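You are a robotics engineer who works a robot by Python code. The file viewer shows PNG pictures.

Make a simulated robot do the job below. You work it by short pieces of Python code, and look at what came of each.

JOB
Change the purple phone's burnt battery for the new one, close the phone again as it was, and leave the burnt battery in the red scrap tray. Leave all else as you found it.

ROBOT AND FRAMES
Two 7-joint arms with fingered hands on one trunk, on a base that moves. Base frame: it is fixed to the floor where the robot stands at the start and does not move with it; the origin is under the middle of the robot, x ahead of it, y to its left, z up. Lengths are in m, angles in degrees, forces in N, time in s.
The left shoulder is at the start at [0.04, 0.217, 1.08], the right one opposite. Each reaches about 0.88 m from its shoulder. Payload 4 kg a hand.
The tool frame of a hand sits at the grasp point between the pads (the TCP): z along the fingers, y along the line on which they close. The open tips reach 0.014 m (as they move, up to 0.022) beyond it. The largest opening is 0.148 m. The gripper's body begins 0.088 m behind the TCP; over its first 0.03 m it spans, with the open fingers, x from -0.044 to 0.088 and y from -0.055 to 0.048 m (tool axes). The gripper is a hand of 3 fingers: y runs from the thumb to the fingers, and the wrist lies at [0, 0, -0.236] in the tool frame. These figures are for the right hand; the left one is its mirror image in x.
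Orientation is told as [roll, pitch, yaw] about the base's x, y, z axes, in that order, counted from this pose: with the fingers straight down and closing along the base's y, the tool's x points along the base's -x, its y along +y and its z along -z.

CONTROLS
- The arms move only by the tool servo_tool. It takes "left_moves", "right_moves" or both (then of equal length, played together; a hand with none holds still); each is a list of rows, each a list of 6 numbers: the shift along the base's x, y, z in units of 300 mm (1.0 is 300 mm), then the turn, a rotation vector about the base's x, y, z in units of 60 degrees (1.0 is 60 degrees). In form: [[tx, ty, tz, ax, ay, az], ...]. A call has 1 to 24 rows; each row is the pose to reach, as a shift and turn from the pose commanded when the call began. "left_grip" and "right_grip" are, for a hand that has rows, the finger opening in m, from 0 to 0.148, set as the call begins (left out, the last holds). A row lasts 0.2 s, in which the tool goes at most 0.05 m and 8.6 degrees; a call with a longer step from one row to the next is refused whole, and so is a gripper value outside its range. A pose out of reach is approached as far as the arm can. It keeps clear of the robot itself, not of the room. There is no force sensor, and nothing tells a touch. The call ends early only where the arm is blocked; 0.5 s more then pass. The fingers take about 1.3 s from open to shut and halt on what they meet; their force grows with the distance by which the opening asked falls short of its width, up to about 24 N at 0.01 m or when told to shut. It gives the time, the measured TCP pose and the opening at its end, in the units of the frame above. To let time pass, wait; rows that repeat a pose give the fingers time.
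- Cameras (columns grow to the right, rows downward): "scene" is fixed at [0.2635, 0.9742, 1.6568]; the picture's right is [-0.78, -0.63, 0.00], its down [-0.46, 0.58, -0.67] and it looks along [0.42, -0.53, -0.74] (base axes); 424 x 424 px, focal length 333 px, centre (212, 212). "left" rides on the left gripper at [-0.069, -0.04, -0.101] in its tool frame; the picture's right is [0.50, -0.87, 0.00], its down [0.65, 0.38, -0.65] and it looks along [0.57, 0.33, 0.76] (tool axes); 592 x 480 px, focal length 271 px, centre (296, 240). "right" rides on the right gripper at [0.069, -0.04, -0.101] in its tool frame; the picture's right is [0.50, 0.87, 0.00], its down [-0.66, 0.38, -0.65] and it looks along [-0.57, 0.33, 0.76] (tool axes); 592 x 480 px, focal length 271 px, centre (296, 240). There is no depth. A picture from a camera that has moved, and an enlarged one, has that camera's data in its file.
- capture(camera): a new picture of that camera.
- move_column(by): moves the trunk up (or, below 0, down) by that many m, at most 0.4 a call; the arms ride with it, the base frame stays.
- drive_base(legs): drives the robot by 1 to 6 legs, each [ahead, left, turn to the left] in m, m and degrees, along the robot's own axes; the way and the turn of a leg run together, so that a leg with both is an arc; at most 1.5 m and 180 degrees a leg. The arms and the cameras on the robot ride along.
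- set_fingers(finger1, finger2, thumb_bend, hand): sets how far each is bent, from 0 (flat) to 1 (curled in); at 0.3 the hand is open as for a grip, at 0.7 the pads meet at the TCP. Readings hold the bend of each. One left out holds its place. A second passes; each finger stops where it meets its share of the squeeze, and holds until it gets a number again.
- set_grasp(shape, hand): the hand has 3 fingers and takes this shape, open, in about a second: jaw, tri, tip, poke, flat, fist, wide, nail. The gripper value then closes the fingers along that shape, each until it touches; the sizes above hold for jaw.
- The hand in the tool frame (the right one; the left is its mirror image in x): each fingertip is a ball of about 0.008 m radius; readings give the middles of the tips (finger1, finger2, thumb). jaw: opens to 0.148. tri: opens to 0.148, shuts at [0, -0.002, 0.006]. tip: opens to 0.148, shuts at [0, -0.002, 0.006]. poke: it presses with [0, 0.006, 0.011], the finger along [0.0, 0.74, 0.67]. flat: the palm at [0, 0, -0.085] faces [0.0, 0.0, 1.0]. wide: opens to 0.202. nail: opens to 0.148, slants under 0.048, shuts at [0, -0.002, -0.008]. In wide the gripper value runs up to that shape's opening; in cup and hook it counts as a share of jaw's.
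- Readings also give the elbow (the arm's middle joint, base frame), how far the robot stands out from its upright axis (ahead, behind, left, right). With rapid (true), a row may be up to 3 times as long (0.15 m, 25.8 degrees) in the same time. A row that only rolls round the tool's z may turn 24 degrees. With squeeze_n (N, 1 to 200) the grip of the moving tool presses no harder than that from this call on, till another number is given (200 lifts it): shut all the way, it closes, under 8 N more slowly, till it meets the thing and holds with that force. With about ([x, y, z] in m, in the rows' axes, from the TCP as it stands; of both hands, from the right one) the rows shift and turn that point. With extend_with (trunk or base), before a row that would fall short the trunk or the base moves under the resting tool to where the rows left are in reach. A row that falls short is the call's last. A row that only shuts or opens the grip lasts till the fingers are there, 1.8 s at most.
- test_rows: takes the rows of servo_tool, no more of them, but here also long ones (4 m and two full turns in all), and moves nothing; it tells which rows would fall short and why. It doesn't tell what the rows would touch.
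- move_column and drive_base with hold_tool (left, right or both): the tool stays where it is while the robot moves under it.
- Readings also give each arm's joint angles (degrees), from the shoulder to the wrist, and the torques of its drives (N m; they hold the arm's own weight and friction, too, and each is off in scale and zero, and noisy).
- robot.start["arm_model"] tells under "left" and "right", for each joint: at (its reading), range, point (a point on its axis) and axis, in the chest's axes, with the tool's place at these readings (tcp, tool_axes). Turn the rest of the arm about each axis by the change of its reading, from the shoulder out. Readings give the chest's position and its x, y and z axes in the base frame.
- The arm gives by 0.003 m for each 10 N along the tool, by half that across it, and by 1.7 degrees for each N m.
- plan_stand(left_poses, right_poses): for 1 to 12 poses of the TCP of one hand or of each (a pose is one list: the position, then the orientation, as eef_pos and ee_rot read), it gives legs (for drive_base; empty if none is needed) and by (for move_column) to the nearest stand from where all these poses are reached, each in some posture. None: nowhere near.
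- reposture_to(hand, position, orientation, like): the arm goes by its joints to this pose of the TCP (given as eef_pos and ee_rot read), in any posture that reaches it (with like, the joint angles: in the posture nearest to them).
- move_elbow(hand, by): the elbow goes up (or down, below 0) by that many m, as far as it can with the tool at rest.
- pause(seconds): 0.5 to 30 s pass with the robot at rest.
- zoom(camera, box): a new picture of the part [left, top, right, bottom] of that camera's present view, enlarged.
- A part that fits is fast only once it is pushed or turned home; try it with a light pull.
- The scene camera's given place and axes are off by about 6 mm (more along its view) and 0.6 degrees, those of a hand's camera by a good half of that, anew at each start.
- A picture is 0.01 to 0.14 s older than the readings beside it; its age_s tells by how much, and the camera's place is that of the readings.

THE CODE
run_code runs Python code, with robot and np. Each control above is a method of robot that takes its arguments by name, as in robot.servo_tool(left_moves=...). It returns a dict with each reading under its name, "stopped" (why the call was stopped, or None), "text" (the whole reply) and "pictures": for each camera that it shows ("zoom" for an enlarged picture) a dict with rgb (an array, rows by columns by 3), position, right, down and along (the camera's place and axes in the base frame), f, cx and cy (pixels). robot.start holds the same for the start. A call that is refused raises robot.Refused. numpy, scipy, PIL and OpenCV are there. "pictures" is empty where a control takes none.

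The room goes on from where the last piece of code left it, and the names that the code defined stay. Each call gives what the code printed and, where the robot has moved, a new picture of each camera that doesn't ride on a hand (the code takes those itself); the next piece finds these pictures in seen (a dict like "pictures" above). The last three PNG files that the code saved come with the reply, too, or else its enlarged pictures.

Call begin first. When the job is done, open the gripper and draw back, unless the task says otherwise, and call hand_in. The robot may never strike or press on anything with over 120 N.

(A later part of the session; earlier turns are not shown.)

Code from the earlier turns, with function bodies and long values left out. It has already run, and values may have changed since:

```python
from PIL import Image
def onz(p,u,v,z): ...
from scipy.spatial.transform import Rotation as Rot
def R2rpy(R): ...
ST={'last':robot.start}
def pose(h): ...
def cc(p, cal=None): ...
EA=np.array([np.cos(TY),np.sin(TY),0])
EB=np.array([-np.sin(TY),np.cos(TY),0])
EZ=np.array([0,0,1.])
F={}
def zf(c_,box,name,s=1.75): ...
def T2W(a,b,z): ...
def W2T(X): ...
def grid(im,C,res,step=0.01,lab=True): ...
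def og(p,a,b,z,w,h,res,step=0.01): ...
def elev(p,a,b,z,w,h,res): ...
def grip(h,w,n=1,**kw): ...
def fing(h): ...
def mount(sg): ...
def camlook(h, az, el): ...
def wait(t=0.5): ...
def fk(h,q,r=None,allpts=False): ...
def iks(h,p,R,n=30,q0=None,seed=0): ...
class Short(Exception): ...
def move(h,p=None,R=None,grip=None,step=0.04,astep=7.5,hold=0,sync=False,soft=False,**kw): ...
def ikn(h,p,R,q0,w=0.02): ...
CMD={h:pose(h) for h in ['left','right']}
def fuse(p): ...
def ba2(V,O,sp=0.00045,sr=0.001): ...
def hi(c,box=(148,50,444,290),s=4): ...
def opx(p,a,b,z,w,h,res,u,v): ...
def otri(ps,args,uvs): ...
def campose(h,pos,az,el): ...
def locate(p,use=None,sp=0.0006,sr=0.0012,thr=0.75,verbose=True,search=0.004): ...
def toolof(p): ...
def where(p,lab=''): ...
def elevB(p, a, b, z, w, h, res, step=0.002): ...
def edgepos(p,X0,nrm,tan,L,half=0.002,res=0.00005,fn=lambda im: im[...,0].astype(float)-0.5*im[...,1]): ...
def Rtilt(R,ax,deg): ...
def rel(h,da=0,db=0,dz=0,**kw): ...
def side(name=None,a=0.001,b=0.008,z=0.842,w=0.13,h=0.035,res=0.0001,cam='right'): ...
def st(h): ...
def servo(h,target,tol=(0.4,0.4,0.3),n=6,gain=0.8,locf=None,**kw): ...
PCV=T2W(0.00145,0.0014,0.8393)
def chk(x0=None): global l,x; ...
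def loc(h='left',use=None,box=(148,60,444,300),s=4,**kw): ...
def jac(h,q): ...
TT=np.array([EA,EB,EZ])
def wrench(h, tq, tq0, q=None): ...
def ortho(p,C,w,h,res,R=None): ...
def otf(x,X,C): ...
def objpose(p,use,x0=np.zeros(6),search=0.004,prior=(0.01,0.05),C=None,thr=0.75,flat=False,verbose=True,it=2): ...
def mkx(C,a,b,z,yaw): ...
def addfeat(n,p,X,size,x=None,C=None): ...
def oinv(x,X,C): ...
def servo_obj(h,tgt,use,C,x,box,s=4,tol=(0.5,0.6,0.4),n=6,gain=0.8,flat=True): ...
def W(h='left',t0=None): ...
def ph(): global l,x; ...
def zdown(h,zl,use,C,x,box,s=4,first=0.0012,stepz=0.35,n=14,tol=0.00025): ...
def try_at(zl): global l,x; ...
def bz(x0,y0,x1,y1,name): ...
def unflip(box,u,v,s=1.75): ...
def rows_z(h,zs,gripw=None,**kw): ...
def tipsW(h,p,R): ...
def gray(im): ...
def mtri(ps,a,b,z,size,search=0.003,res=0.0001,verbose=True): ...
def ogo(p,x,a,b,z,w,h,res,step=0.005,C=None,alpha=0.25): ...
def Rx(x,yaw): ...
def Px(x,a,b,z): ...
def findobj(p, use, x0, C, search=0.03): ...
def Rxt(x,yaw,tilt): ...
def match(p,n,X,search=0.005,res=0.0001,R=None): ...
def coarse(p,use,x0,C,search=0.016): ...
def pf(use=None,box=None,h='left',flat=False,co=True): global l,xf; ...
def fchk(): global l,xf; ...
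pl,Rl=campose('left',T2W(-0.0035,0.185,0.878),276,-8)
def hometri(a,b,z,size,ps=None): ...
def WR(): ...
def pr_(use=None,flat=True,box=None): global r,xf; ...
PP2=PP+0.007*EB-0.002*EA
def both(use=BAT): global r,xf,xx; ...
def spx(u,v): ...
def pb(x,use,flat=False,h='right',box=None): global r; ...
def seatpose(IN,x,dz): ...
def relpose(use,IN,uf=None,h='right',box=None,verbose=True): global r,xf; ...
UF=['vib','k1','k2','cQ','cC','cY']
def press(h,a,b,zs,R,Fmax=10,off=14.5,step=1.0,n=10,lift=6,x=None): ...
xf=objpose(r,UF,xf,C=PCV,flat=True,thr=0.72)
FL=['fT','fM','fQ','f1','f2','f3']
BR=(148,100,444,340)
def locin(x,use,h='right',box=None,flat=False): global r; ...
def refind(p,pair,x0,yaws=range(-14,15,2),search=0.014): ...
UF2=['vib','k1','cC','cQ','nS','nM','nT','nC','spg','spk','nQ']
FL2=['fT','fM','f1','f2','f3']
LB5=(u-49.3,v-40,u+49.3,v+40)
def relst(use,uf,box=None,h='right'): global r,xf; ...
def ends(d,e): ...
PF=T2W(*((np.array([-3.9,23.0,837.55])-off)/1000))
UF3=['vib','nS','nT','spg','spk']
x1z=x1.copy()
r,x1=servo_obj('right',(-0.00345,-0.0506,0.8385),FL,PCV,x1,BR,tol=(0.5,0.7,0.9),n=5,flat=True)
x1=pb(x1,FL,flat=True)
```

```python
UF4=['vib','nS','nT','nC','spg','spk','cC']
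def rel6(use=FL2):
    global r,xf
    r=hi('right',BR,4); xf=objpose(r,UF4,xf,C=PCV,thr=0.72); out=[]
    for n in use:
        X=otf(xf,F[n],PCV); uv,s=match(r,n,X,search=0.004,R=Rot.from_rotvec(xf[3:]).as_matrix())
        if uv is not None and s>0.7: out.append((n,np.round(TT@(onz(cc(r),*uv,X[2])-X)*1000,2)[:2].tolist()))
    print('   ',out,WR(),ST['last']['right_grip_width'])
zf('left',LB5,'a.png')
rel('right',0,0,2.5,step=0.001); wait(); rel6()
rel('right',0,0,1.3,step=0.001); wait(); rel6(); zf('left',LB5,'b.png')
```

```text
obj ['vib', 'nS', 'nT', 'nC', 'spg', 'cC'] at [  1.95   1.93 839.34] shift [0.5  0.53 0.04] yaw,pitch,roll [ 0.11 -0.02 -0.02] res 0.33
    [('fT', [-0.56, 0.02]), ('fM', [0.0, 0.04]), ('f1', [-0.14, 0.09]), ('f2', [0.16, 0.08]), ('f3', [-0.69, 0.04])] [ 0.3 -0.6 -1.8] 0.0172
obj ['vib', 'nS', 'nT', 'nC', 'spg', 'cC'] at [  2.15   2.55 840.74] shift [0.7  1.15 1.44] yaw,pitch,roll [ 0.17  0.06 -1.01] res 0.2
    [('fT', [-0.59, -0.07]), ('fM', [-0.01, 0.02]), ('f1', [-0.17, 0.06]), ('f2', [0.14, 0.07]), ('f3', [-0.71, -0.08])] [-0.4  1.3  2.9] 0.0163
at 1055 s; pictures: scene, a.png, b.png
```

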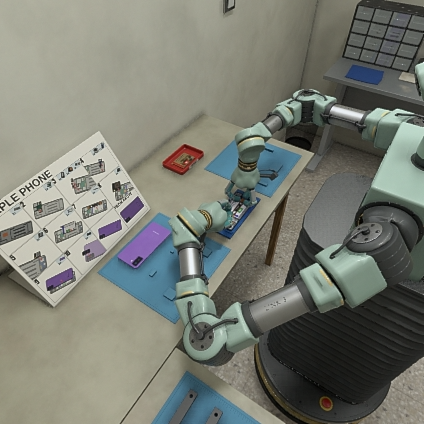

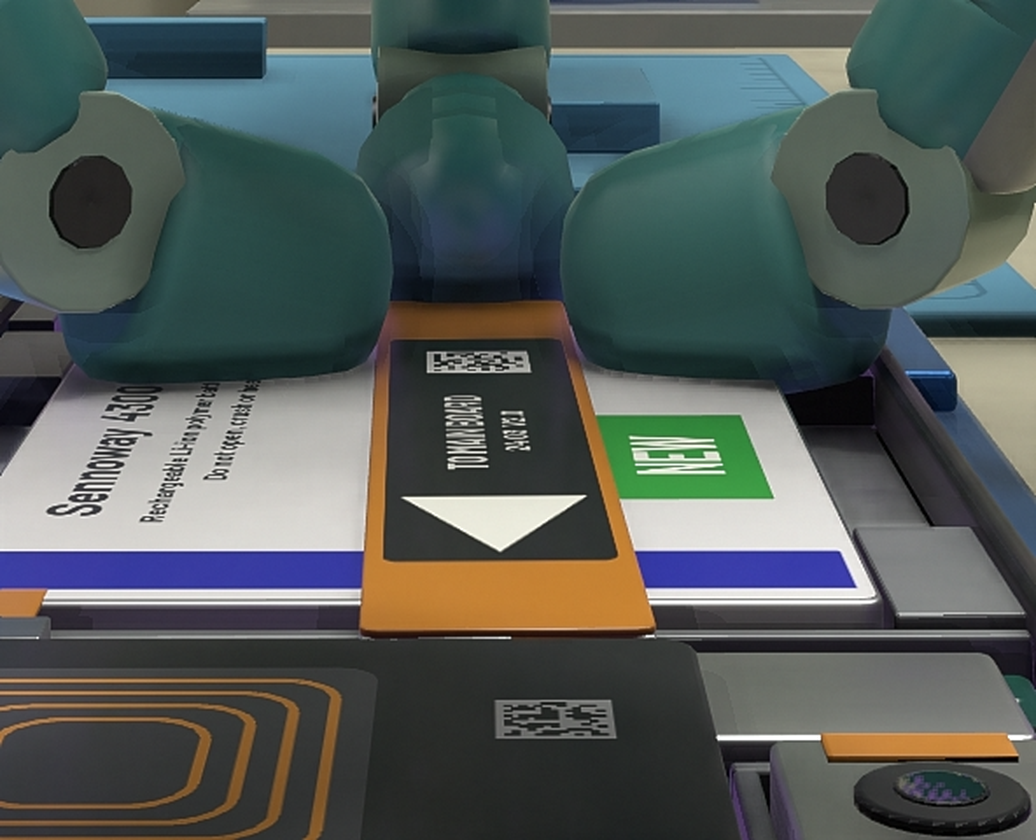

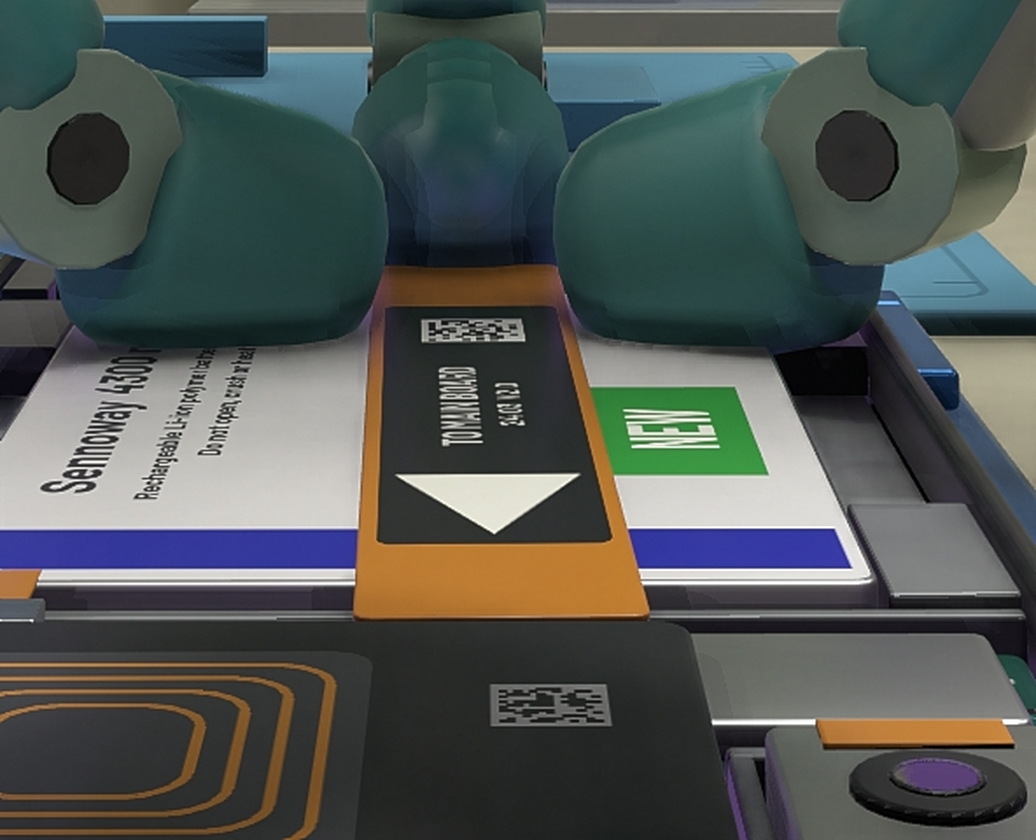

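```python
rel('right',0,0,-1.3,step=0.001); wait(); rel6()
Rp=camlook('left',276,15)
move('left',T2W(0.001,0.062,0.875),Rp,step=0.02,astep=6); move('left',PP2+EZ*0.005,Rp,step=0.006); wait()
TQ1=list(ST['last']['left_joint torques'])
rel('left',0,0,-7,step=0.002); print(W()[0]); rel6()
for i in range(4):
    rel('left',0,0,-1.5,step=0.002); f=W()[0]; print(np.round(W2T(CMD['left'][0])[2]*1000,1),f)
    if f[2]<-11: break
rel6(); fing('right')
```

```text
obj ['vib', 'nS', 'nT', 'nC', 'spg', 'cC'] at [  1.34   2.64 839.79] shift [-0.11  1.24  0.49] yaw,pitch,roll [0.17 0.02 0.05] res 0.37
    [('fT', [-0.56, -0.01]), ('fM', [-0.01, 0.02]), ('f1', [-0.15, 0.08]), ('f2', [0.15, 0.07]), ('f3', [-0.69, 0.0])] [-1.7  1.   0.5] 0.0162
[ 0.9 -0.1 -5.7]
obj ['vib', 'nS', 'nT', 'nC', 'spg'] at [  1.34   2.7  839.73] shift [-0.11  1.3   0.43] yaw,pitch,roll [ 0.16 -0.04  0.03] res 0.18
    [('fT', [-0.54, -0.01]), ('fM', [0.0, 0.04]), ('f1', [-0.14, 0.08]), ('f2', [0.16, 0.09]), ('f3', [-0.67, -0.01])] [ 1.3  1.7 -0.8] 0.0163
849.6 [ 0.8 -1.  -7. ]
848.1 [ 0.9 -0.9 -9.7]
846.6 [ -0.9  -2.1 -12.1]
obj ['vib', 'nS', 'nT', 'nC', 'spg'] at [  1.42   2.71 839.72] shift [-0.03  1.31  0.42] yaw,pitch,roll [ 0.15 -0.05  0.01] res 0.18
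    [('fT', [-0.5, -0.01]), ('fM', [0.01, 0.04]), ('f1', [-0.12, 0.09]), ('f2', [0.15, 0.09]), ('f3', [-0.61, 0.01])] [-0.1  2.   0.8] 0.0163
right nail w 0.0163 bend [0.71, 0.71, 0.59] r [17.3 16.2 16.3] z [-8.1 -7.8 -7.4] xy [ 15.8   7.1 -14.3   7.6   0.4 -16.3]
at 1062 s; pictures: scene, 3326_zoom.png, 3327_zoom.png, 3328_zoom.png
```

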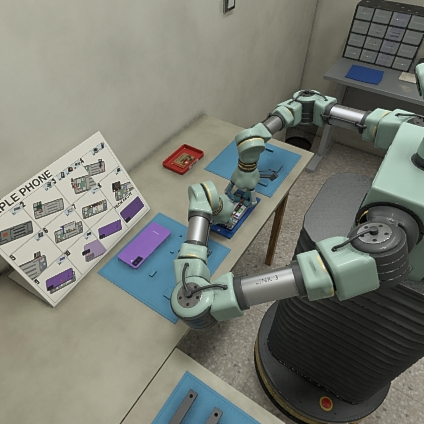

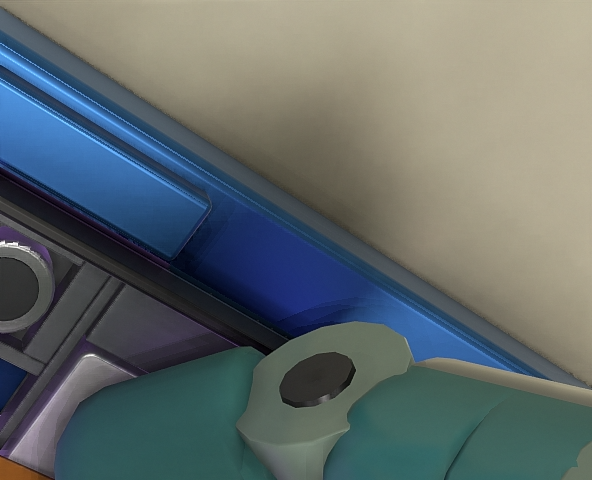

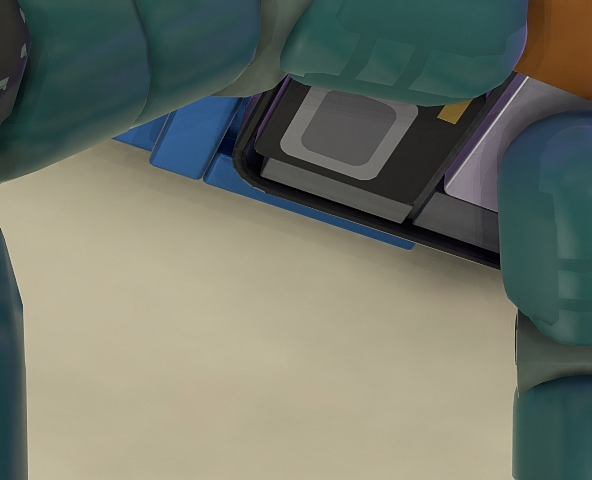

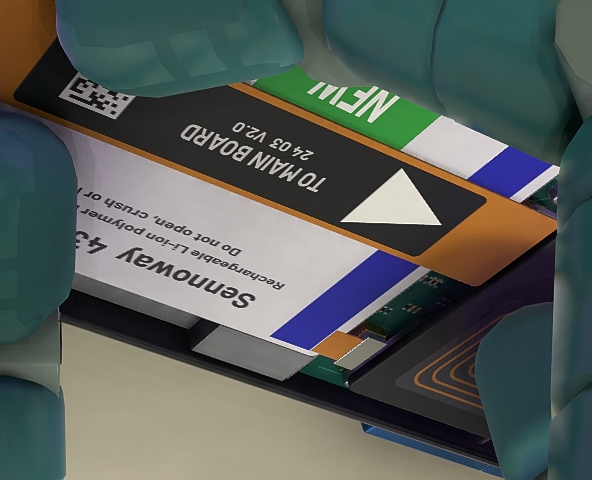

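```python
for i in range(4):
    rel('right',0,0,0.9,step=0.001); wait(); rel6()
    X=otf(xf,F['f2'],PCV); uv,s=match(r,'f2',X,search=0.005); dd=np.linalg.norm(onz(cc(r),*uv,X[2])-X)*1000 if uv is not None else 9
    if dd>0.6 or ST['last']['right_grip_width']<0.011: break
fing('right')
```

```text
obj ['vib', 'nS', 'nT', 'nC', 'spg'] at [  1.37   2.74 839.97] shift [-0.08  1.34  0.67] yaw,pitch,roll [ 0.16 -0.05  0.03] res 0.19
    [('fT', [-0.51, -0.05]), ('fM', [0.01, 0.04]), ('f1', [-0.12, 0.07]), ('f2', [0.16, 0.1]), ('f3', [-0.62, -0.06])] [-2.6 -0.4  3.9] 0.0163
obj ['vib', 'nS', 'nT', 'nC', 'spg'] at [  2.6    3.03 839.49] shift [1.15 1.63 0.19] yaw,pitch,roll [ 0.16 -0.02 -0.1 ] res 0.22
    [('fT', [-0.11, 1.95]), ('fM', [0.68, 2.23]), ('f1', [0.49, 2.21]), ('f2', [0.88, 2.3]), ('f3', [-0.25, 1.8])] [-0.7  1.7  0.8] 0.0177
right nail w 0.0177 bend [0.71, 0.71, 0.59] r [17.3 16.2 15.7] z [-8.1 -8.4 -9.5] xy [ 15.8   7.1 -14.5   7.2   0.4 -15.7]
at 1065 s; pictures: scene, 3339_zoom.png, 3340_zoom.png, 3341_zoom.png
```

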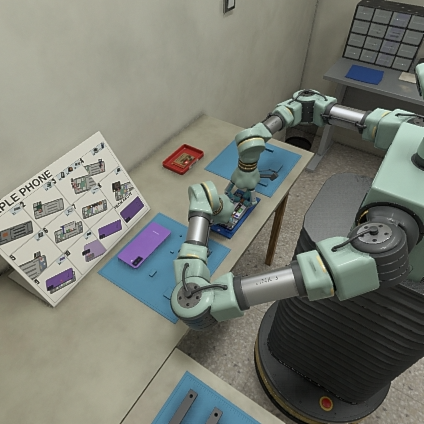

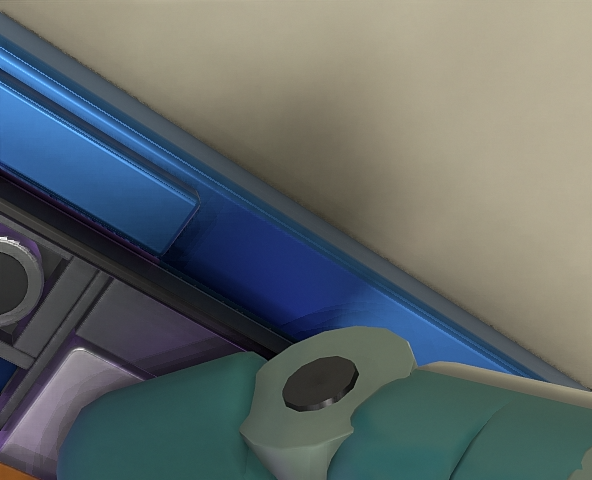

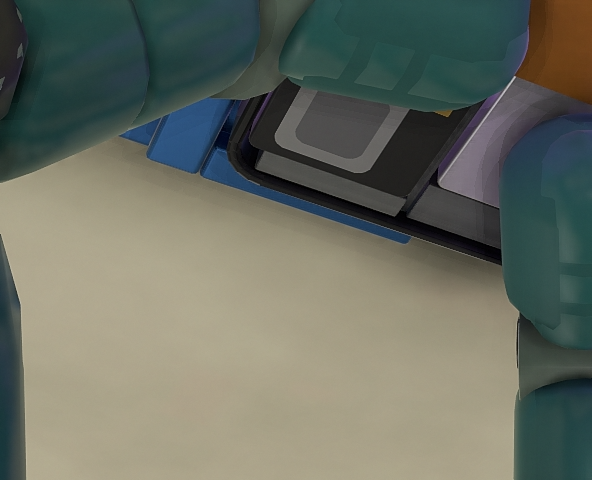

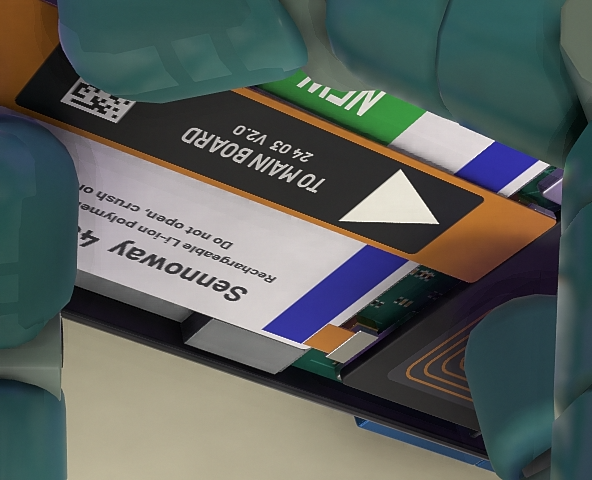

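```python
rel('right',0,0,1.2,step=0.001)
rel('left',0,3,13,step=0.004); move('left',pl+0.01*EB,Rl,step=0.02); wait()
r=hi('right',BR,4); x1=np.concatenate([xf[:3]+EZ*0.003,[0,0,xf[5]+np.radians(1.2)]]); x1=objpose(r,FL2,x1,C=PCV,thr=0.7); t,R=toolof(r)
FIN=(oinv(x1,t,PCV),Rot.from_rotvec(x1[3:]).inv().as_matrix()@R); print(W2T(FIN[0])*1000,R2rpy(FIN[1]))
d,e=relpose(FL2,FIN,uf=UF2)
for i in range(4):
    top,bot=ends(d,e)
    move('right',CMD['right'][0]+(np.clip(-bot*0.7,-1,1)*EA+np.clip(-d[1]*0.5,-0.6,0.6)*EB)/1000,Rtilt(Rtilt(CMD['right'][1],EZ,-e[0]*0.8),EA,-(e[2]+0.1)*0.7),step=0.001); wait()
    d,e=relpose(FL2,FIN,uf=UF2,verbose=False); print('   ends',np.round(ends(d,e),2))
    if abs(e[0])<0.15 and abs(e[2]+0.1)<0.25: break
zf('left',LB5,'a.png')
```

```text
obj ['fT', 'fM', 'f1', 'f2', 'f3'] at [  1.28   4.74 840.61] shift [-0.17  3.34  1.31] yaw,pitch,roll [ 0.94 -0.15 -1.63] res 0.51
[ -3.7509 -52.171  835.9318] [3.9112 0.1601 6.2102]
obj ['vib', 'cC', 'nS', 'nT', 'nC', 'spg'] at [  0.73   2.96 839.8 ] shift [-0.72  1.56  0.5 ] yaw,pitch,roll [ 0.16 -0.   -0.  ] res 1.21
REL shift [0.42 1.41 1.16] yaw,pitch,roll [ 0.7  -0.3  -1.76] inhand [ -3.49 -51.91 835.55] cmd [ -1.16 -49.62 838.05]
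REL shift [ 0.32 -0.02  1.8 ] yaw,pitch,roll [ 0.22 -0.48 -0.48] inhand [ -3.52 -51.94 835.59] cmd [ -1.88 -50.22 838.05]
   ends [0.19 0.51]
REL shift [ 0.34 -0.07  1.8 ] yaw,pitch,roll [ 0.19 -0.48 -0.47] inhand [ -3.51 -51.93 835.57] cmd [ -2.24 -50.21 838.05]
   ends [0.23 0.5 ]
REL shift [ 0.23 -0.11  2.83] yaw,pitch,roll [-0.42 -0.2   0.02] inhand [ -3.56 -52.   835.57] cmd [ -2.59 -50.17 838.05]
   ends [ 0.48 -0.13]
REL shift [-0.12  1.17  3.49] yaw,pitch,roll [-0.09 -0.35  0.07] inhand [ -3.57 -52.02 835.59] cmd [ -2.5  -50.12 838.05]
   ends [-0.07 -0.2 ]
at 1073 s; pictures: scene, a.png
```

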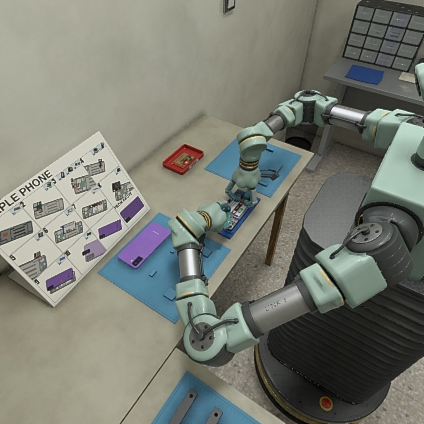

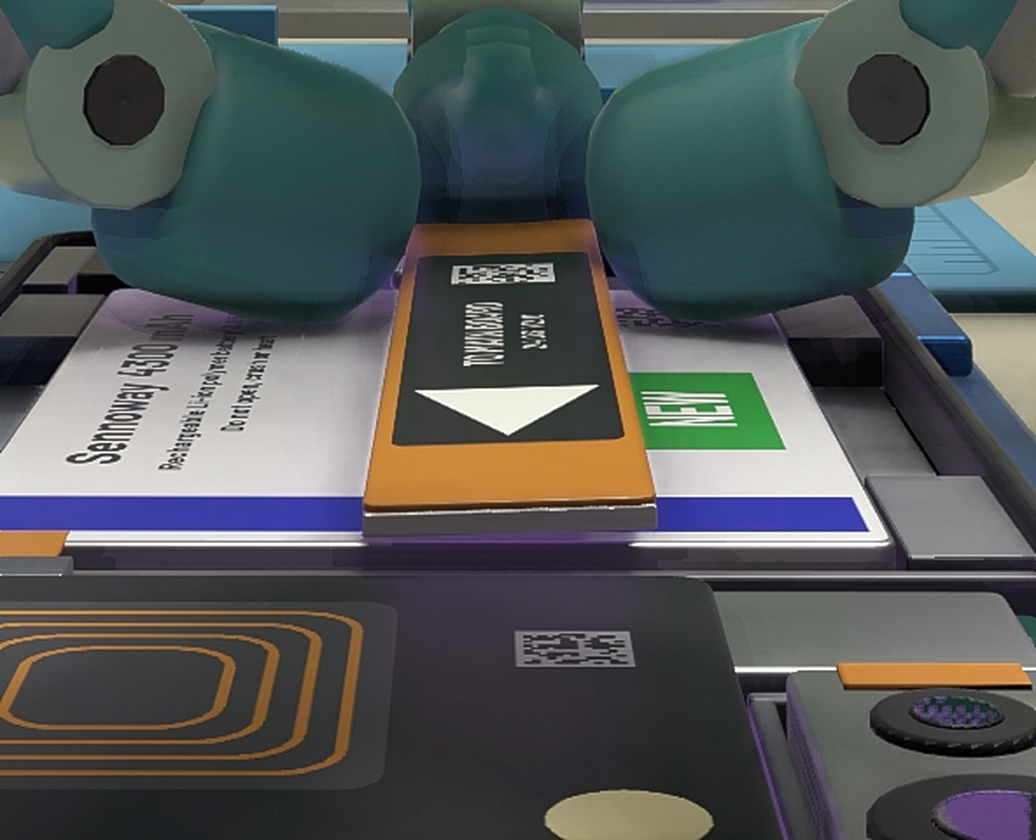

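```python
move('right',CMD['right'][0]-0.0004*EB-0.0008*EZ,Rtilt(CMD['right'][1],EB,-1.1),step=0.001); wait(); d,e=relpose(FL2,FIN,uf=UF2,verbose=False)
TQR=list(ST['last']['right_joint torques'])
for i in range(12):
    top,bot=ends(d,e); ea=-(top+bot)/2; eb=-d[1]
    da=np.clip(ea*0.5,-0.5,0.5) if abs(ea)>0.25 else 0; db=np.clip(eb*0.4,-0.4,0.4) if abs(eb)>0.3 else 0
    ok=abs(ea)<0.5 and abs(eb)<0.55 and abs(e[0])<0.3
    dz=-0.6 if ok else (-0.3 if d[2]>2.2 else 0); dy=-e[0]*0.5 if abs(e[0])>0.2 else 0
    move('right',CMD['right'][0]+(da*EA+db*EB+dz*EZ)/1000,Rtilt(CMD['right'][1],EZ,dy),step=0.001); wait(); d,e=relpose(FL2,FIN,uf=UF2,verbose=False)
    if d[2]<0.3: break
print(WR()); relst(FL,UF2); zf('left',LB5,'a.png')
```

```text
REL shift [0.01 0.54 1.59] yaw,pitch,roll [-0.04 -1.46 -0.68] inhand [ -3.68 -52.37 835.63] cmd [ -2.5  -50.52 837.25]
REL shift [0.09 0.48 1.61] yaw,pitch,roll [-0.11 -1.48 -0.53] inhand [ -3.51 -52.17 835.43] cmd [ -2.5  -50.73 836.65]
REL shift [0.24 0.73 0.33] yaw,pitch,roll [-0.1  -1.4  -0.53] inhand [ -3.51 -52.17 835.43] cmd [ -2.5  -50.93 836.05]
REL shift [-0.97  0.34  0.61] yaw,pitch,roll [-0.09 -1.48 -0.48] inhand [ -3.51 -52.18 835.43] cmd [ -2.5  -51.22 836.05]
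REL shift [-0.23  0.05  0.5 ] yaw,pitch,roll [-0.1  -1.46 -0.51] inhand [ -3.51 -52.17 835.42] cmd [ -2.01 -51.35 836.05]
REL shift [ 0.02 -0.17 -0.19] yaw,pitch,roll [-0.11 -1.44 -0.14] inhand [ -3.59 -52.26 835.47] cmd [ -2.01 -51.35 835.45]
[-1.6 -0.5 -0.3]
obj ['vib', 'cC', 'nS', 'nT', 'nC', 'spg', 'spk'] at [  2.5    2.57 838.95] shift [ 1.05  1.17 -0.35] yaw,pitch,roll [ 0.12 -0.   -0.  ] res 0.37
    [('fT', [-0.11, -0.4]), ('fM', [-0.13, -0.31]), ('f1', [-0.09, -0.29]), ('f2', [-0.12, -0.28]), ('f3', [-0.09, -0.42])]
at 1078 s; pictures: scene, a.png
```

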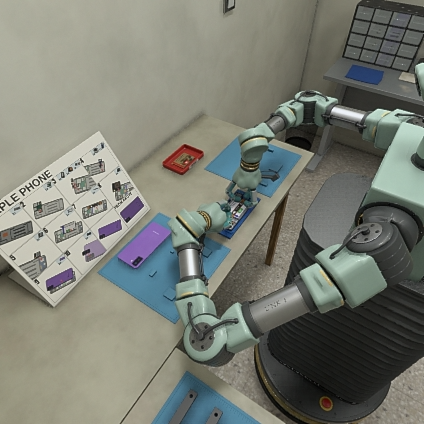

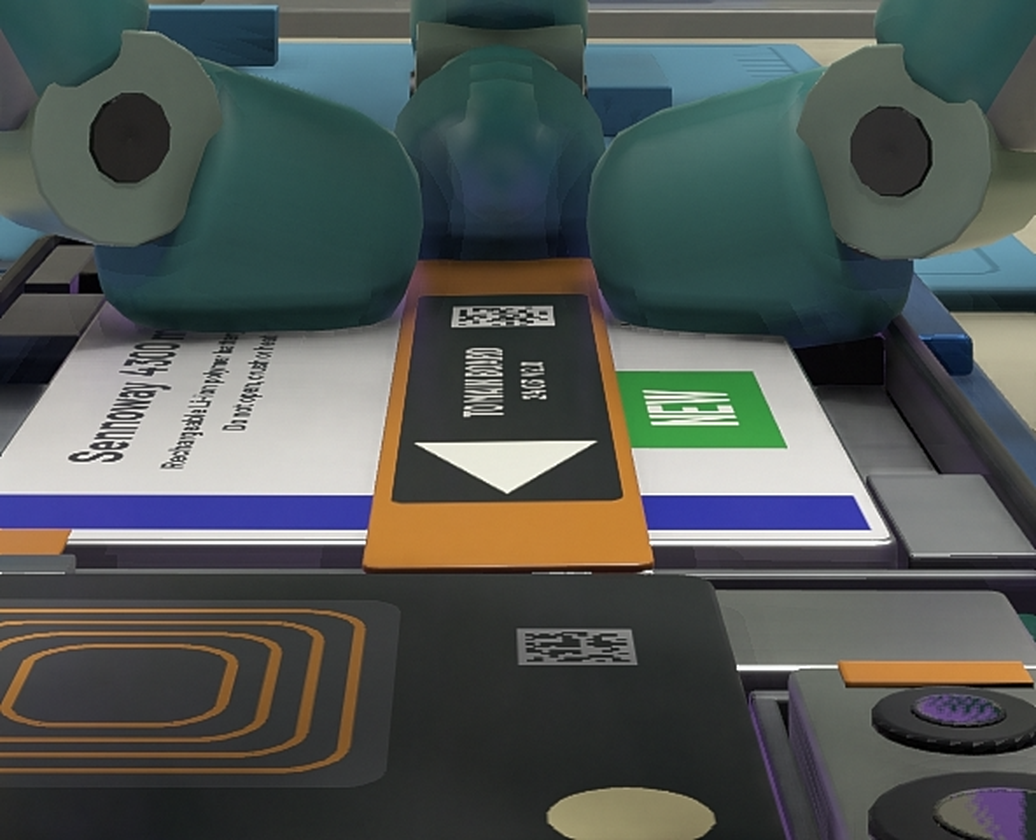

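```python
import inspect
print(pose('left'),pose('right'))
print(CMD)
print(PF,Rp)
zf('left',LB5,'a.png')
```

```text
(array([0.6796, 0.4   , 0.889 ]), array([[ 0.5492, -0.8313,  0.0861],
       [-0.4108, -0.3582, -0.8384],
       [ 0.7278,  0.4251, -0.5382]])) (array([0.6929, 0.2813, 0.8347]), array([[-0.9934, -0.1143,  0.0109],
       [-0.1132,  0.9909,  0.0732],
       [-0.0192,  0.0715, -0.9973]]))
{'left': (array([0.6796, 0.3982, 0.8903]), array([[ 0.5463, -0.833 ,  0.0879],
       [-0.414 , -0.3597, -0.8362],
       [ 0.7281,  0.4204, -0.5414]])), 'right': (array([0.6934, 0.2807, 0.8355]), array([[-0.9933, -0.1154,  0.0112],
       [-0.1143,  0.9909,  0.0715],
       [-0.0194,  0.0697, -0.9974]]))}
[0.6829 0.3551 0.8525] [[ 0.5721 -0.8181  0.0588]
 [-0.6599 -0.5017 -0.5593]
 [ 0.487   0.2812 -0.8269]]
at 1078 s; pictures: a.png
```

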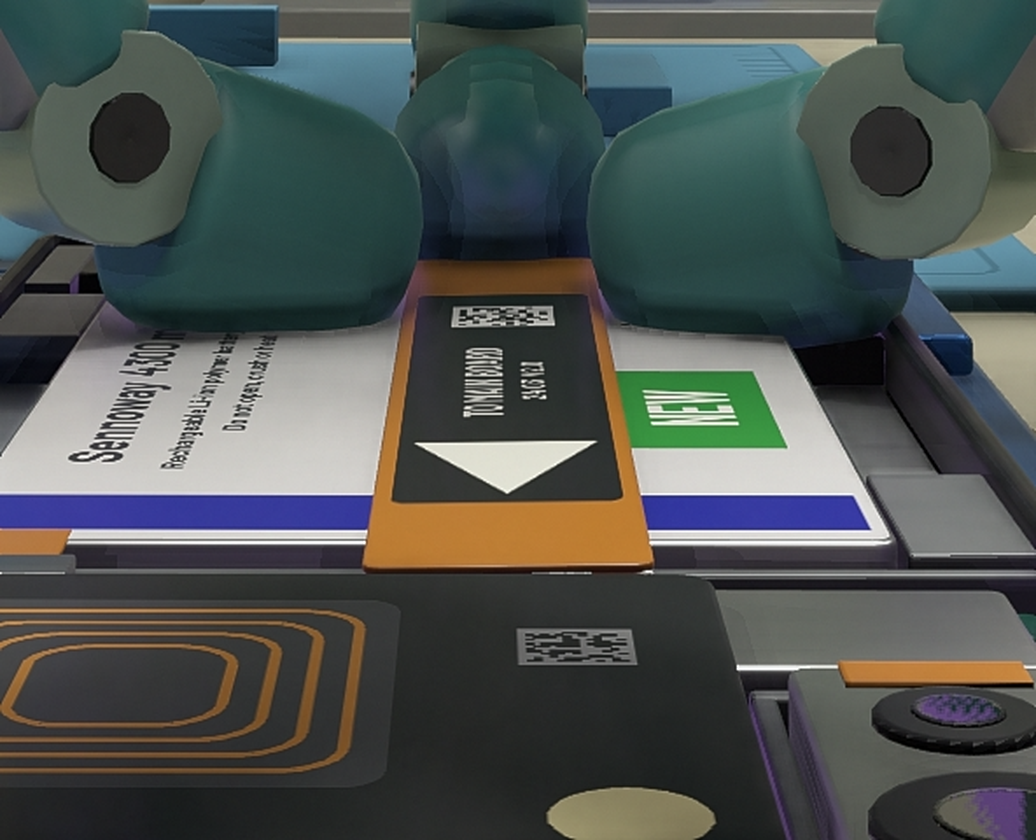

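```python
print(UF,UF2,UF3,UF4,FL,FL2)
print(WR())
relst(['fM','f1','f2','fQ'],UF3)
print(np.round(W2T(CMD['right'][0])*1000,2), np.round(W2T(pose('right')[0])*1000,2))
Image.fromarray(r['rgb']).save('a.png')
```

```text
['vib', 'k1', 'k2', 'cQ', 'cC', 'cY'] ['vib', 'k1', 'cC', 'cQ', 'nS', 'nM', 'nT', 'nC', 'spg', 'spk', 'nQ'] ['vib', 'nS', 'nT', 'spg', 'spk'] ['vib', 'nS', 'nT', 'nC', 'spg', 'spk', 'cC'] ['fT', 'fM', 'fQ', 'f1', 'f2', 'f3'] ['fT', 'fM', 'f1', 'f2', 'f3']
[-1.6 -0.5 -0.3]
obj ['vib', 'nS', 'nT', 'spg', 'spk'] at [  2.46   2.55 838.99] shift [ 1.01  1.15 -0.31] yaw,pitch,roll [ 0.13 -0.   -0.  ] res 0.24
    [('fM', [-0.13, -0.33]), ('f1', [-0.09, -0.32]), ('f2', [-0.12, -0.3])]
[ -2.01 -51.35 835.45] [ -2.42 -50.73 834.7 ]
at 1078 s; pictures: a.png
```

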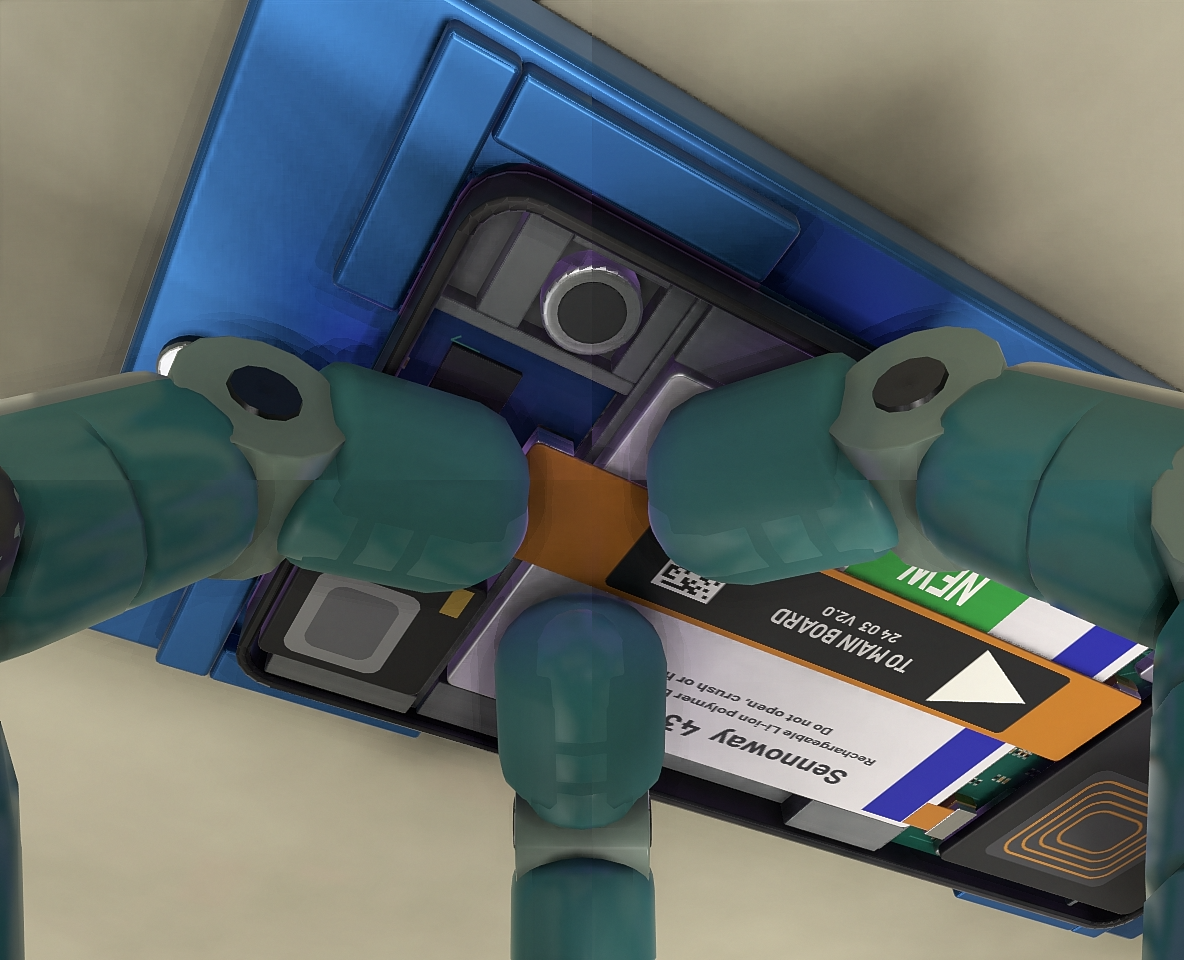

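```python
rel('right',0,0,-0.7); wait(); print(WR())
relst(['fM','f1','f2','fQ'],UF3)
move('left',T2W(-0.004,0.045,0.872),Rp,step=0.015)
move('left',PF+EZ*0.007,Rp,step=0.008); wait()
TQ1=list(ST['last']['left_joint torques'])
print(np.round(W2T(pose('left')[0])*1000,1), np.round(W2T(PF)*1000,1))
r=hi('right',(148,100,592,400),2); Image.fromarray(r['rgb']).save('a.png')
```

```text
[-1.1  1.5 -2.2]
obj ['vib', 'nS', 'nT', 'spg', 'spk'] at [  2.55   2.61 838.98] shift [ 1.1   1.21 -0.32] yaw,pitch,roll [ 0.16 -0.    0.  ] res 0.24
    [('fM', [-0.18, -0.32]), ('f1', [-0.14, -0.3]), ('f2', [-0.18, -0.28])]
[ -6.1  24.2 861. ] [ -4.6  23.8 852.5]
at 1082 s; pictures: scene, a.png
```

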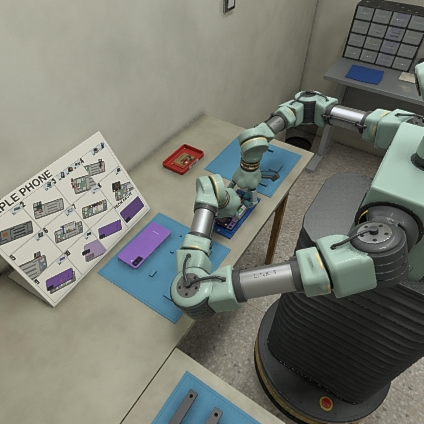

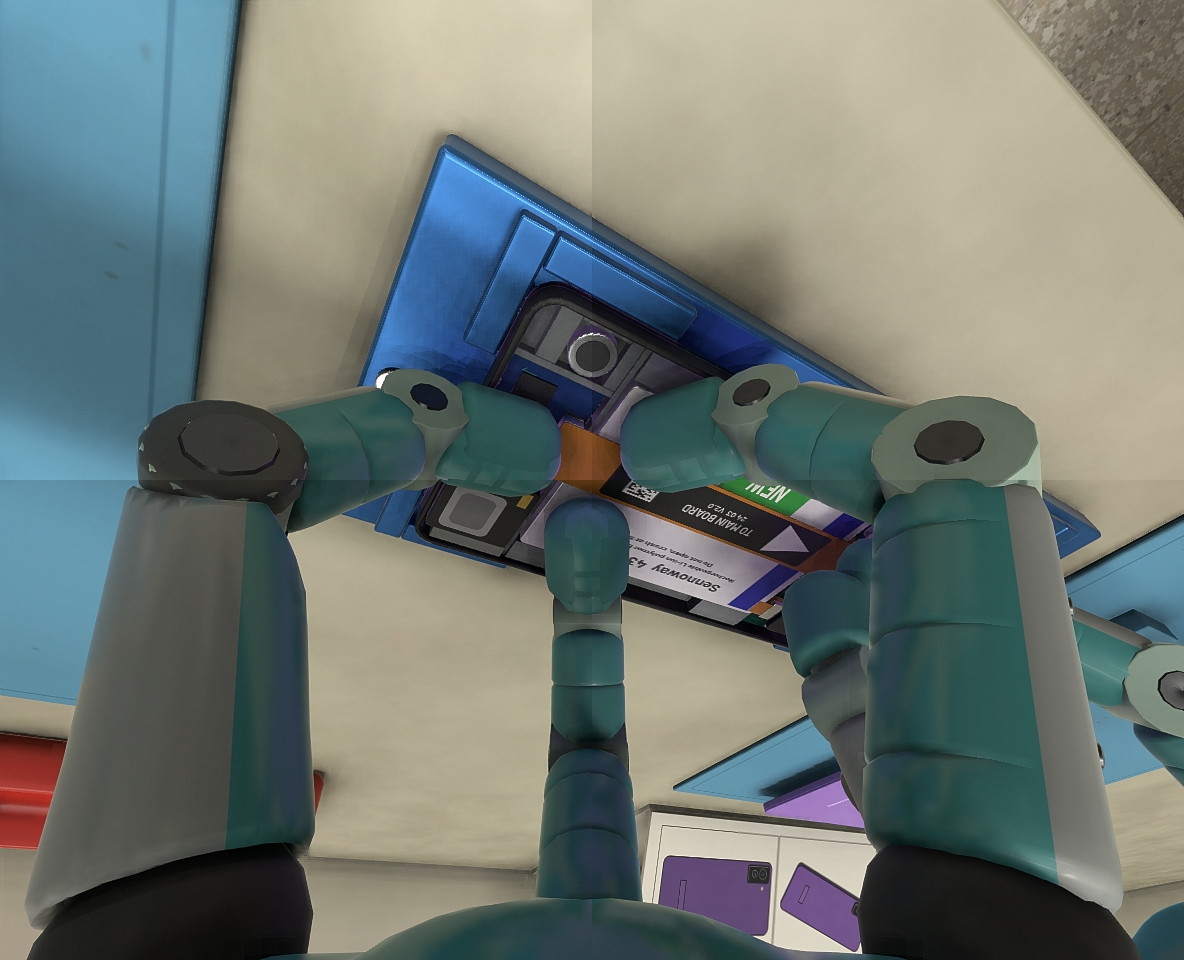

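```python
move('left',PF+EZ*0.001,Rp,step=0.002); wait()
print(np.round(W2T(CMD['left'][0])*1000,1),W()[0])
for i in range(8):
    rel('left',0,0,-0.9,step=0.002); wait()
    f=W()[0]
    print(np.round(W2T(CMD['left'][0])*1000,1),np.round(W2T(pose('left')[0])*1000,1),f,WR())
    if f[2]<-9.5: break
relst(['fM','f1','f2','fQ'],UF3)
Image.fromarray(r['rgb']).save('a.png')
```

```text
[ -4.6  23.8 853.5] [ 0.3  0.7 -2.5]
[ -4.6  23.8 852.6] [ -4.9  22.7 853.9] [ 0.7  0.6 -3.5] [ 0.3  0.4 -1. ]
[ -4.6  23.8 851.7] [ -4.8  22.8 853.8] [ 0.5  0.7 -5.3] [-2.  -0.2 -0.2]
[ -4.6  23.8 850.8] [ -4.   22.8 853.6] [ 0.6  0.4 -7.2] [-0.8  0.9 -1.8]
[ -4.6  23.8 849.9] [ -3.8  22.9 853.4] [ 1.4  0.3 -9.3] [-1.4  0.9 -1.5]
[ -4.6  23.8 849. ] [ -3.9  23.  853.4] [-0.   2.2 -9.2] [-1.3 -0.2 -1.8]
[ -4.6  23.8 848.1] [ -3.6  23.1 853.2] [  1.6   0.2 -10.7] [-1.5  0.9  0. ]
obj ['vib', 'nS', 'nT', 'spg', 'spk'] at [  2.53   2.52 838.99] shift [ 1.08  1.12 -0.31] yaw,pitch,roll [ 0.1 -0.   0. ] res 0.2
    [('fM', [-0.1, -0.34]), ('f1', [-0.04, -0.34]), ('f2', [-0.09, -0.29])]
at 1090 s; pictures: scene, a.png
```

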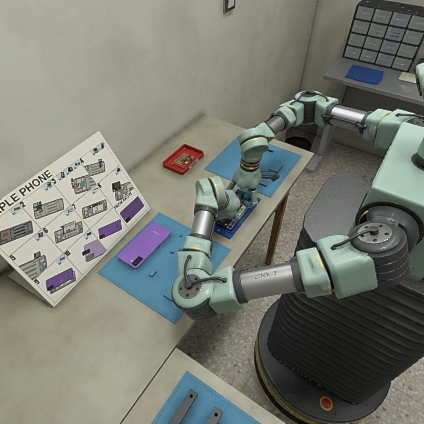

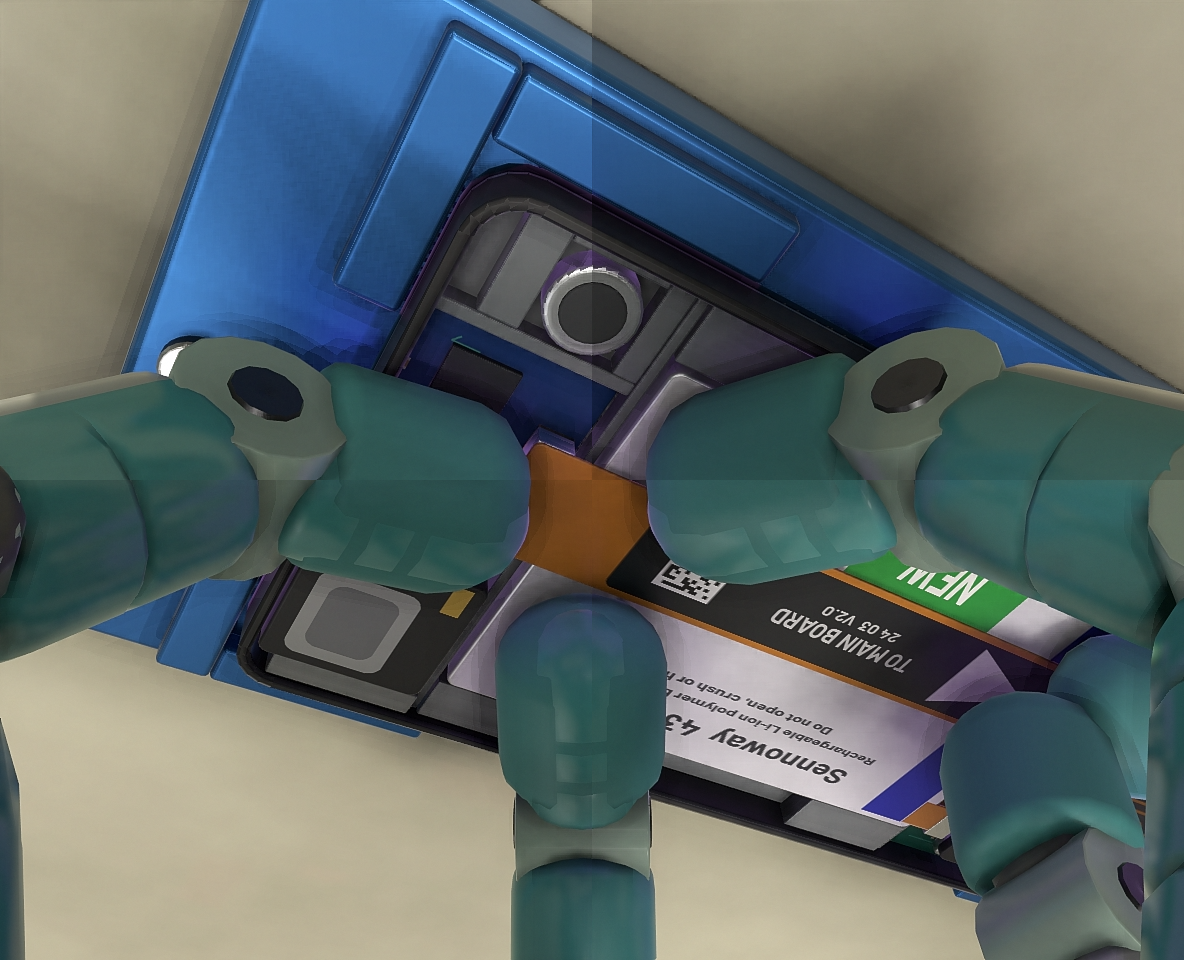

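```python
for i in range(4):
    rel('left',0,0,-0.9,step=0.002); wait()
    f=W()[0]
    print(np.round(W2T(CMD['left'][0])*1000,1),np.round(W2T(pose('left')[0])*1000,1),f,WR())
    if f[2]<-13.5: break
relst(['fM','f1','f2','fQ','f3','fT'],UF3)
for n in FL: print(n,np.round(W2T(F[n])*1000,2))
```

```text
[ -4.6  23.8 847.2] [ -3.5  23.3 853.2] [  0.4  -0.8 -12.8] [-0.9  0.2 -1.1]
[ -4.6  23.8 846.3] [ -3.   23.4 852.9] [  2.   -0.3 -14.6] [-2.2  1.2  0.2]
obj ['vib', 'nS', 'nT', 'spg', 'spk'] at [  2.47   2.51 838.95] shift [ 1.02  1.11 -0.35] yaw,pitch,roll [ 0.14 -0.   -0.  ] res 0.32
    [('fM', [-0.16, -0.44]), ('f1', [-0.1, -0.43]), ('f2', [-0.16, -0.38]), ('fT', [-0.09, -0.64])]
fT [ -3.68  11.11 837.55]
fM [ -3.51 -13.43 837.59]
fQ [ -3.58 -36.69 837.53]
f1 [ -3.5   -6.   837.55]
f2 [ -3.5  -20.   837.55]
f3 [ -3.5   17.5  837.55]
at 1092 s; pictures: scene, 3466_zoom.png, 3467_zoom.png, 3468_zoom.png
```

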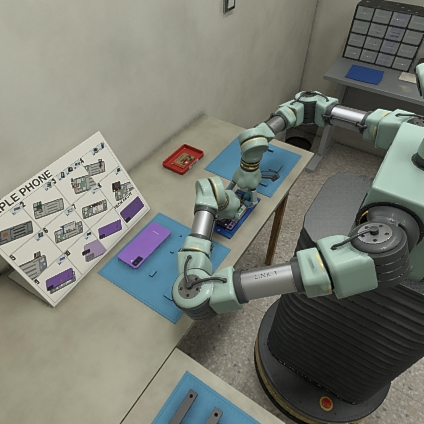

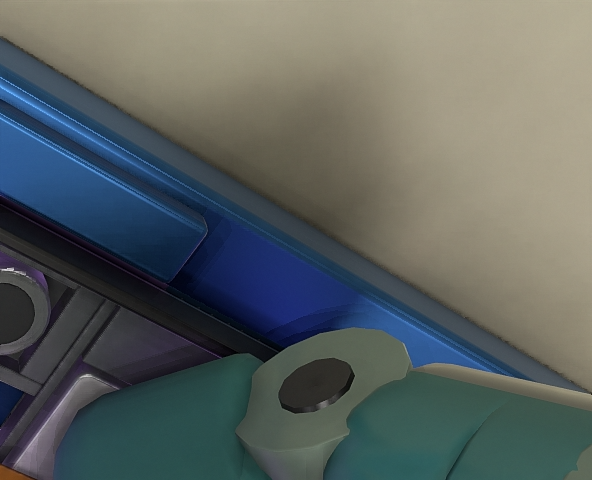

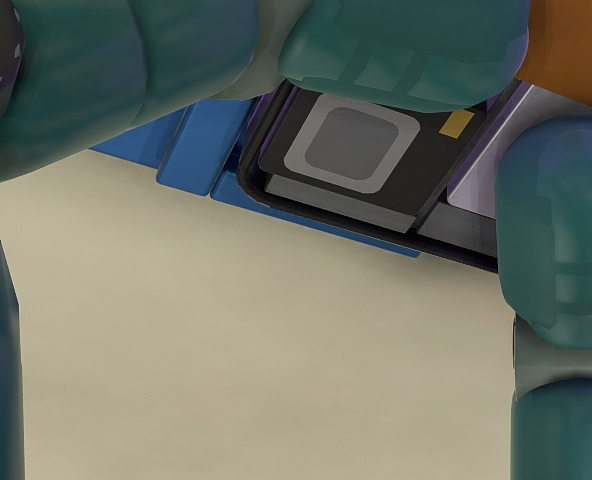

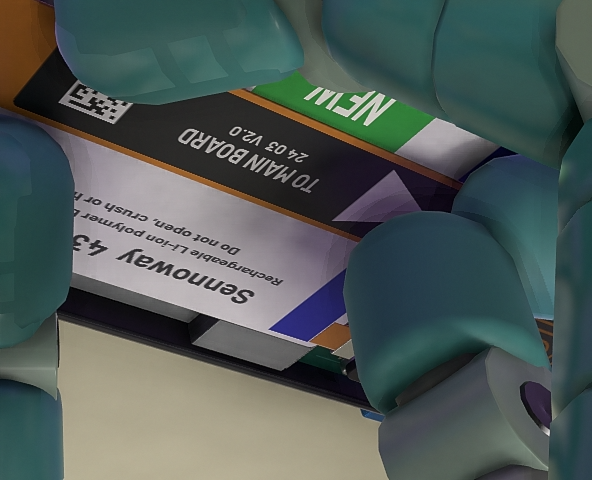

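```python
move('left',PF+EZ*0.007,Rp,step=0.003); wait()
relst(['fM','f1','f2','fQ','f3','fT'],UF3)
move('left',T2W(-0.004,0.045,0.872),Rp,step=0.015)
move('left',pl+0.01*EB,Rl,step=0.015); wait()
relst(['fM','f1','f2','fQ','f3','fT'],UF4); print(WR())
zf('left',LB5,'a.png')
```

```text
obj ['vib', 'nS', 'nT', 'spg', 'spk'] at [  2.61   2.5  839.02] shift [ 1.16  1.1  -0.28] yaw,pitch,roll [ 0.11 -0.    0.  ] res 0.35
    [('fM', [-0.09, -0.29]), ('f1', [-0.04, -0.28]), ('f2', [-0.07, -0.24]), ('f3', [-0.04, -0.4]), ('fT', [-0.06, -0.4])]
obj ['vib', 'nS', 'nT', 'nC', 'spg', 'spk', 'cC'] at [  2.7    2.56 838.92] shift [ 1.25  1.16 -0.38] yaw,pitch,roll [ 0.06 -0.   -0.  ] res 0.34
    [('fM', [-0.03, -0.07]), ('f1', [0.02, -0.02]), ('f2', [-0.02, -0.04]), ('f3', [0.06, -0.05]), ('fT', [0.04, -0.08])]
[ 1.1  1.9 -3. ]
at 1096 s; pictures: scene, a.png
```

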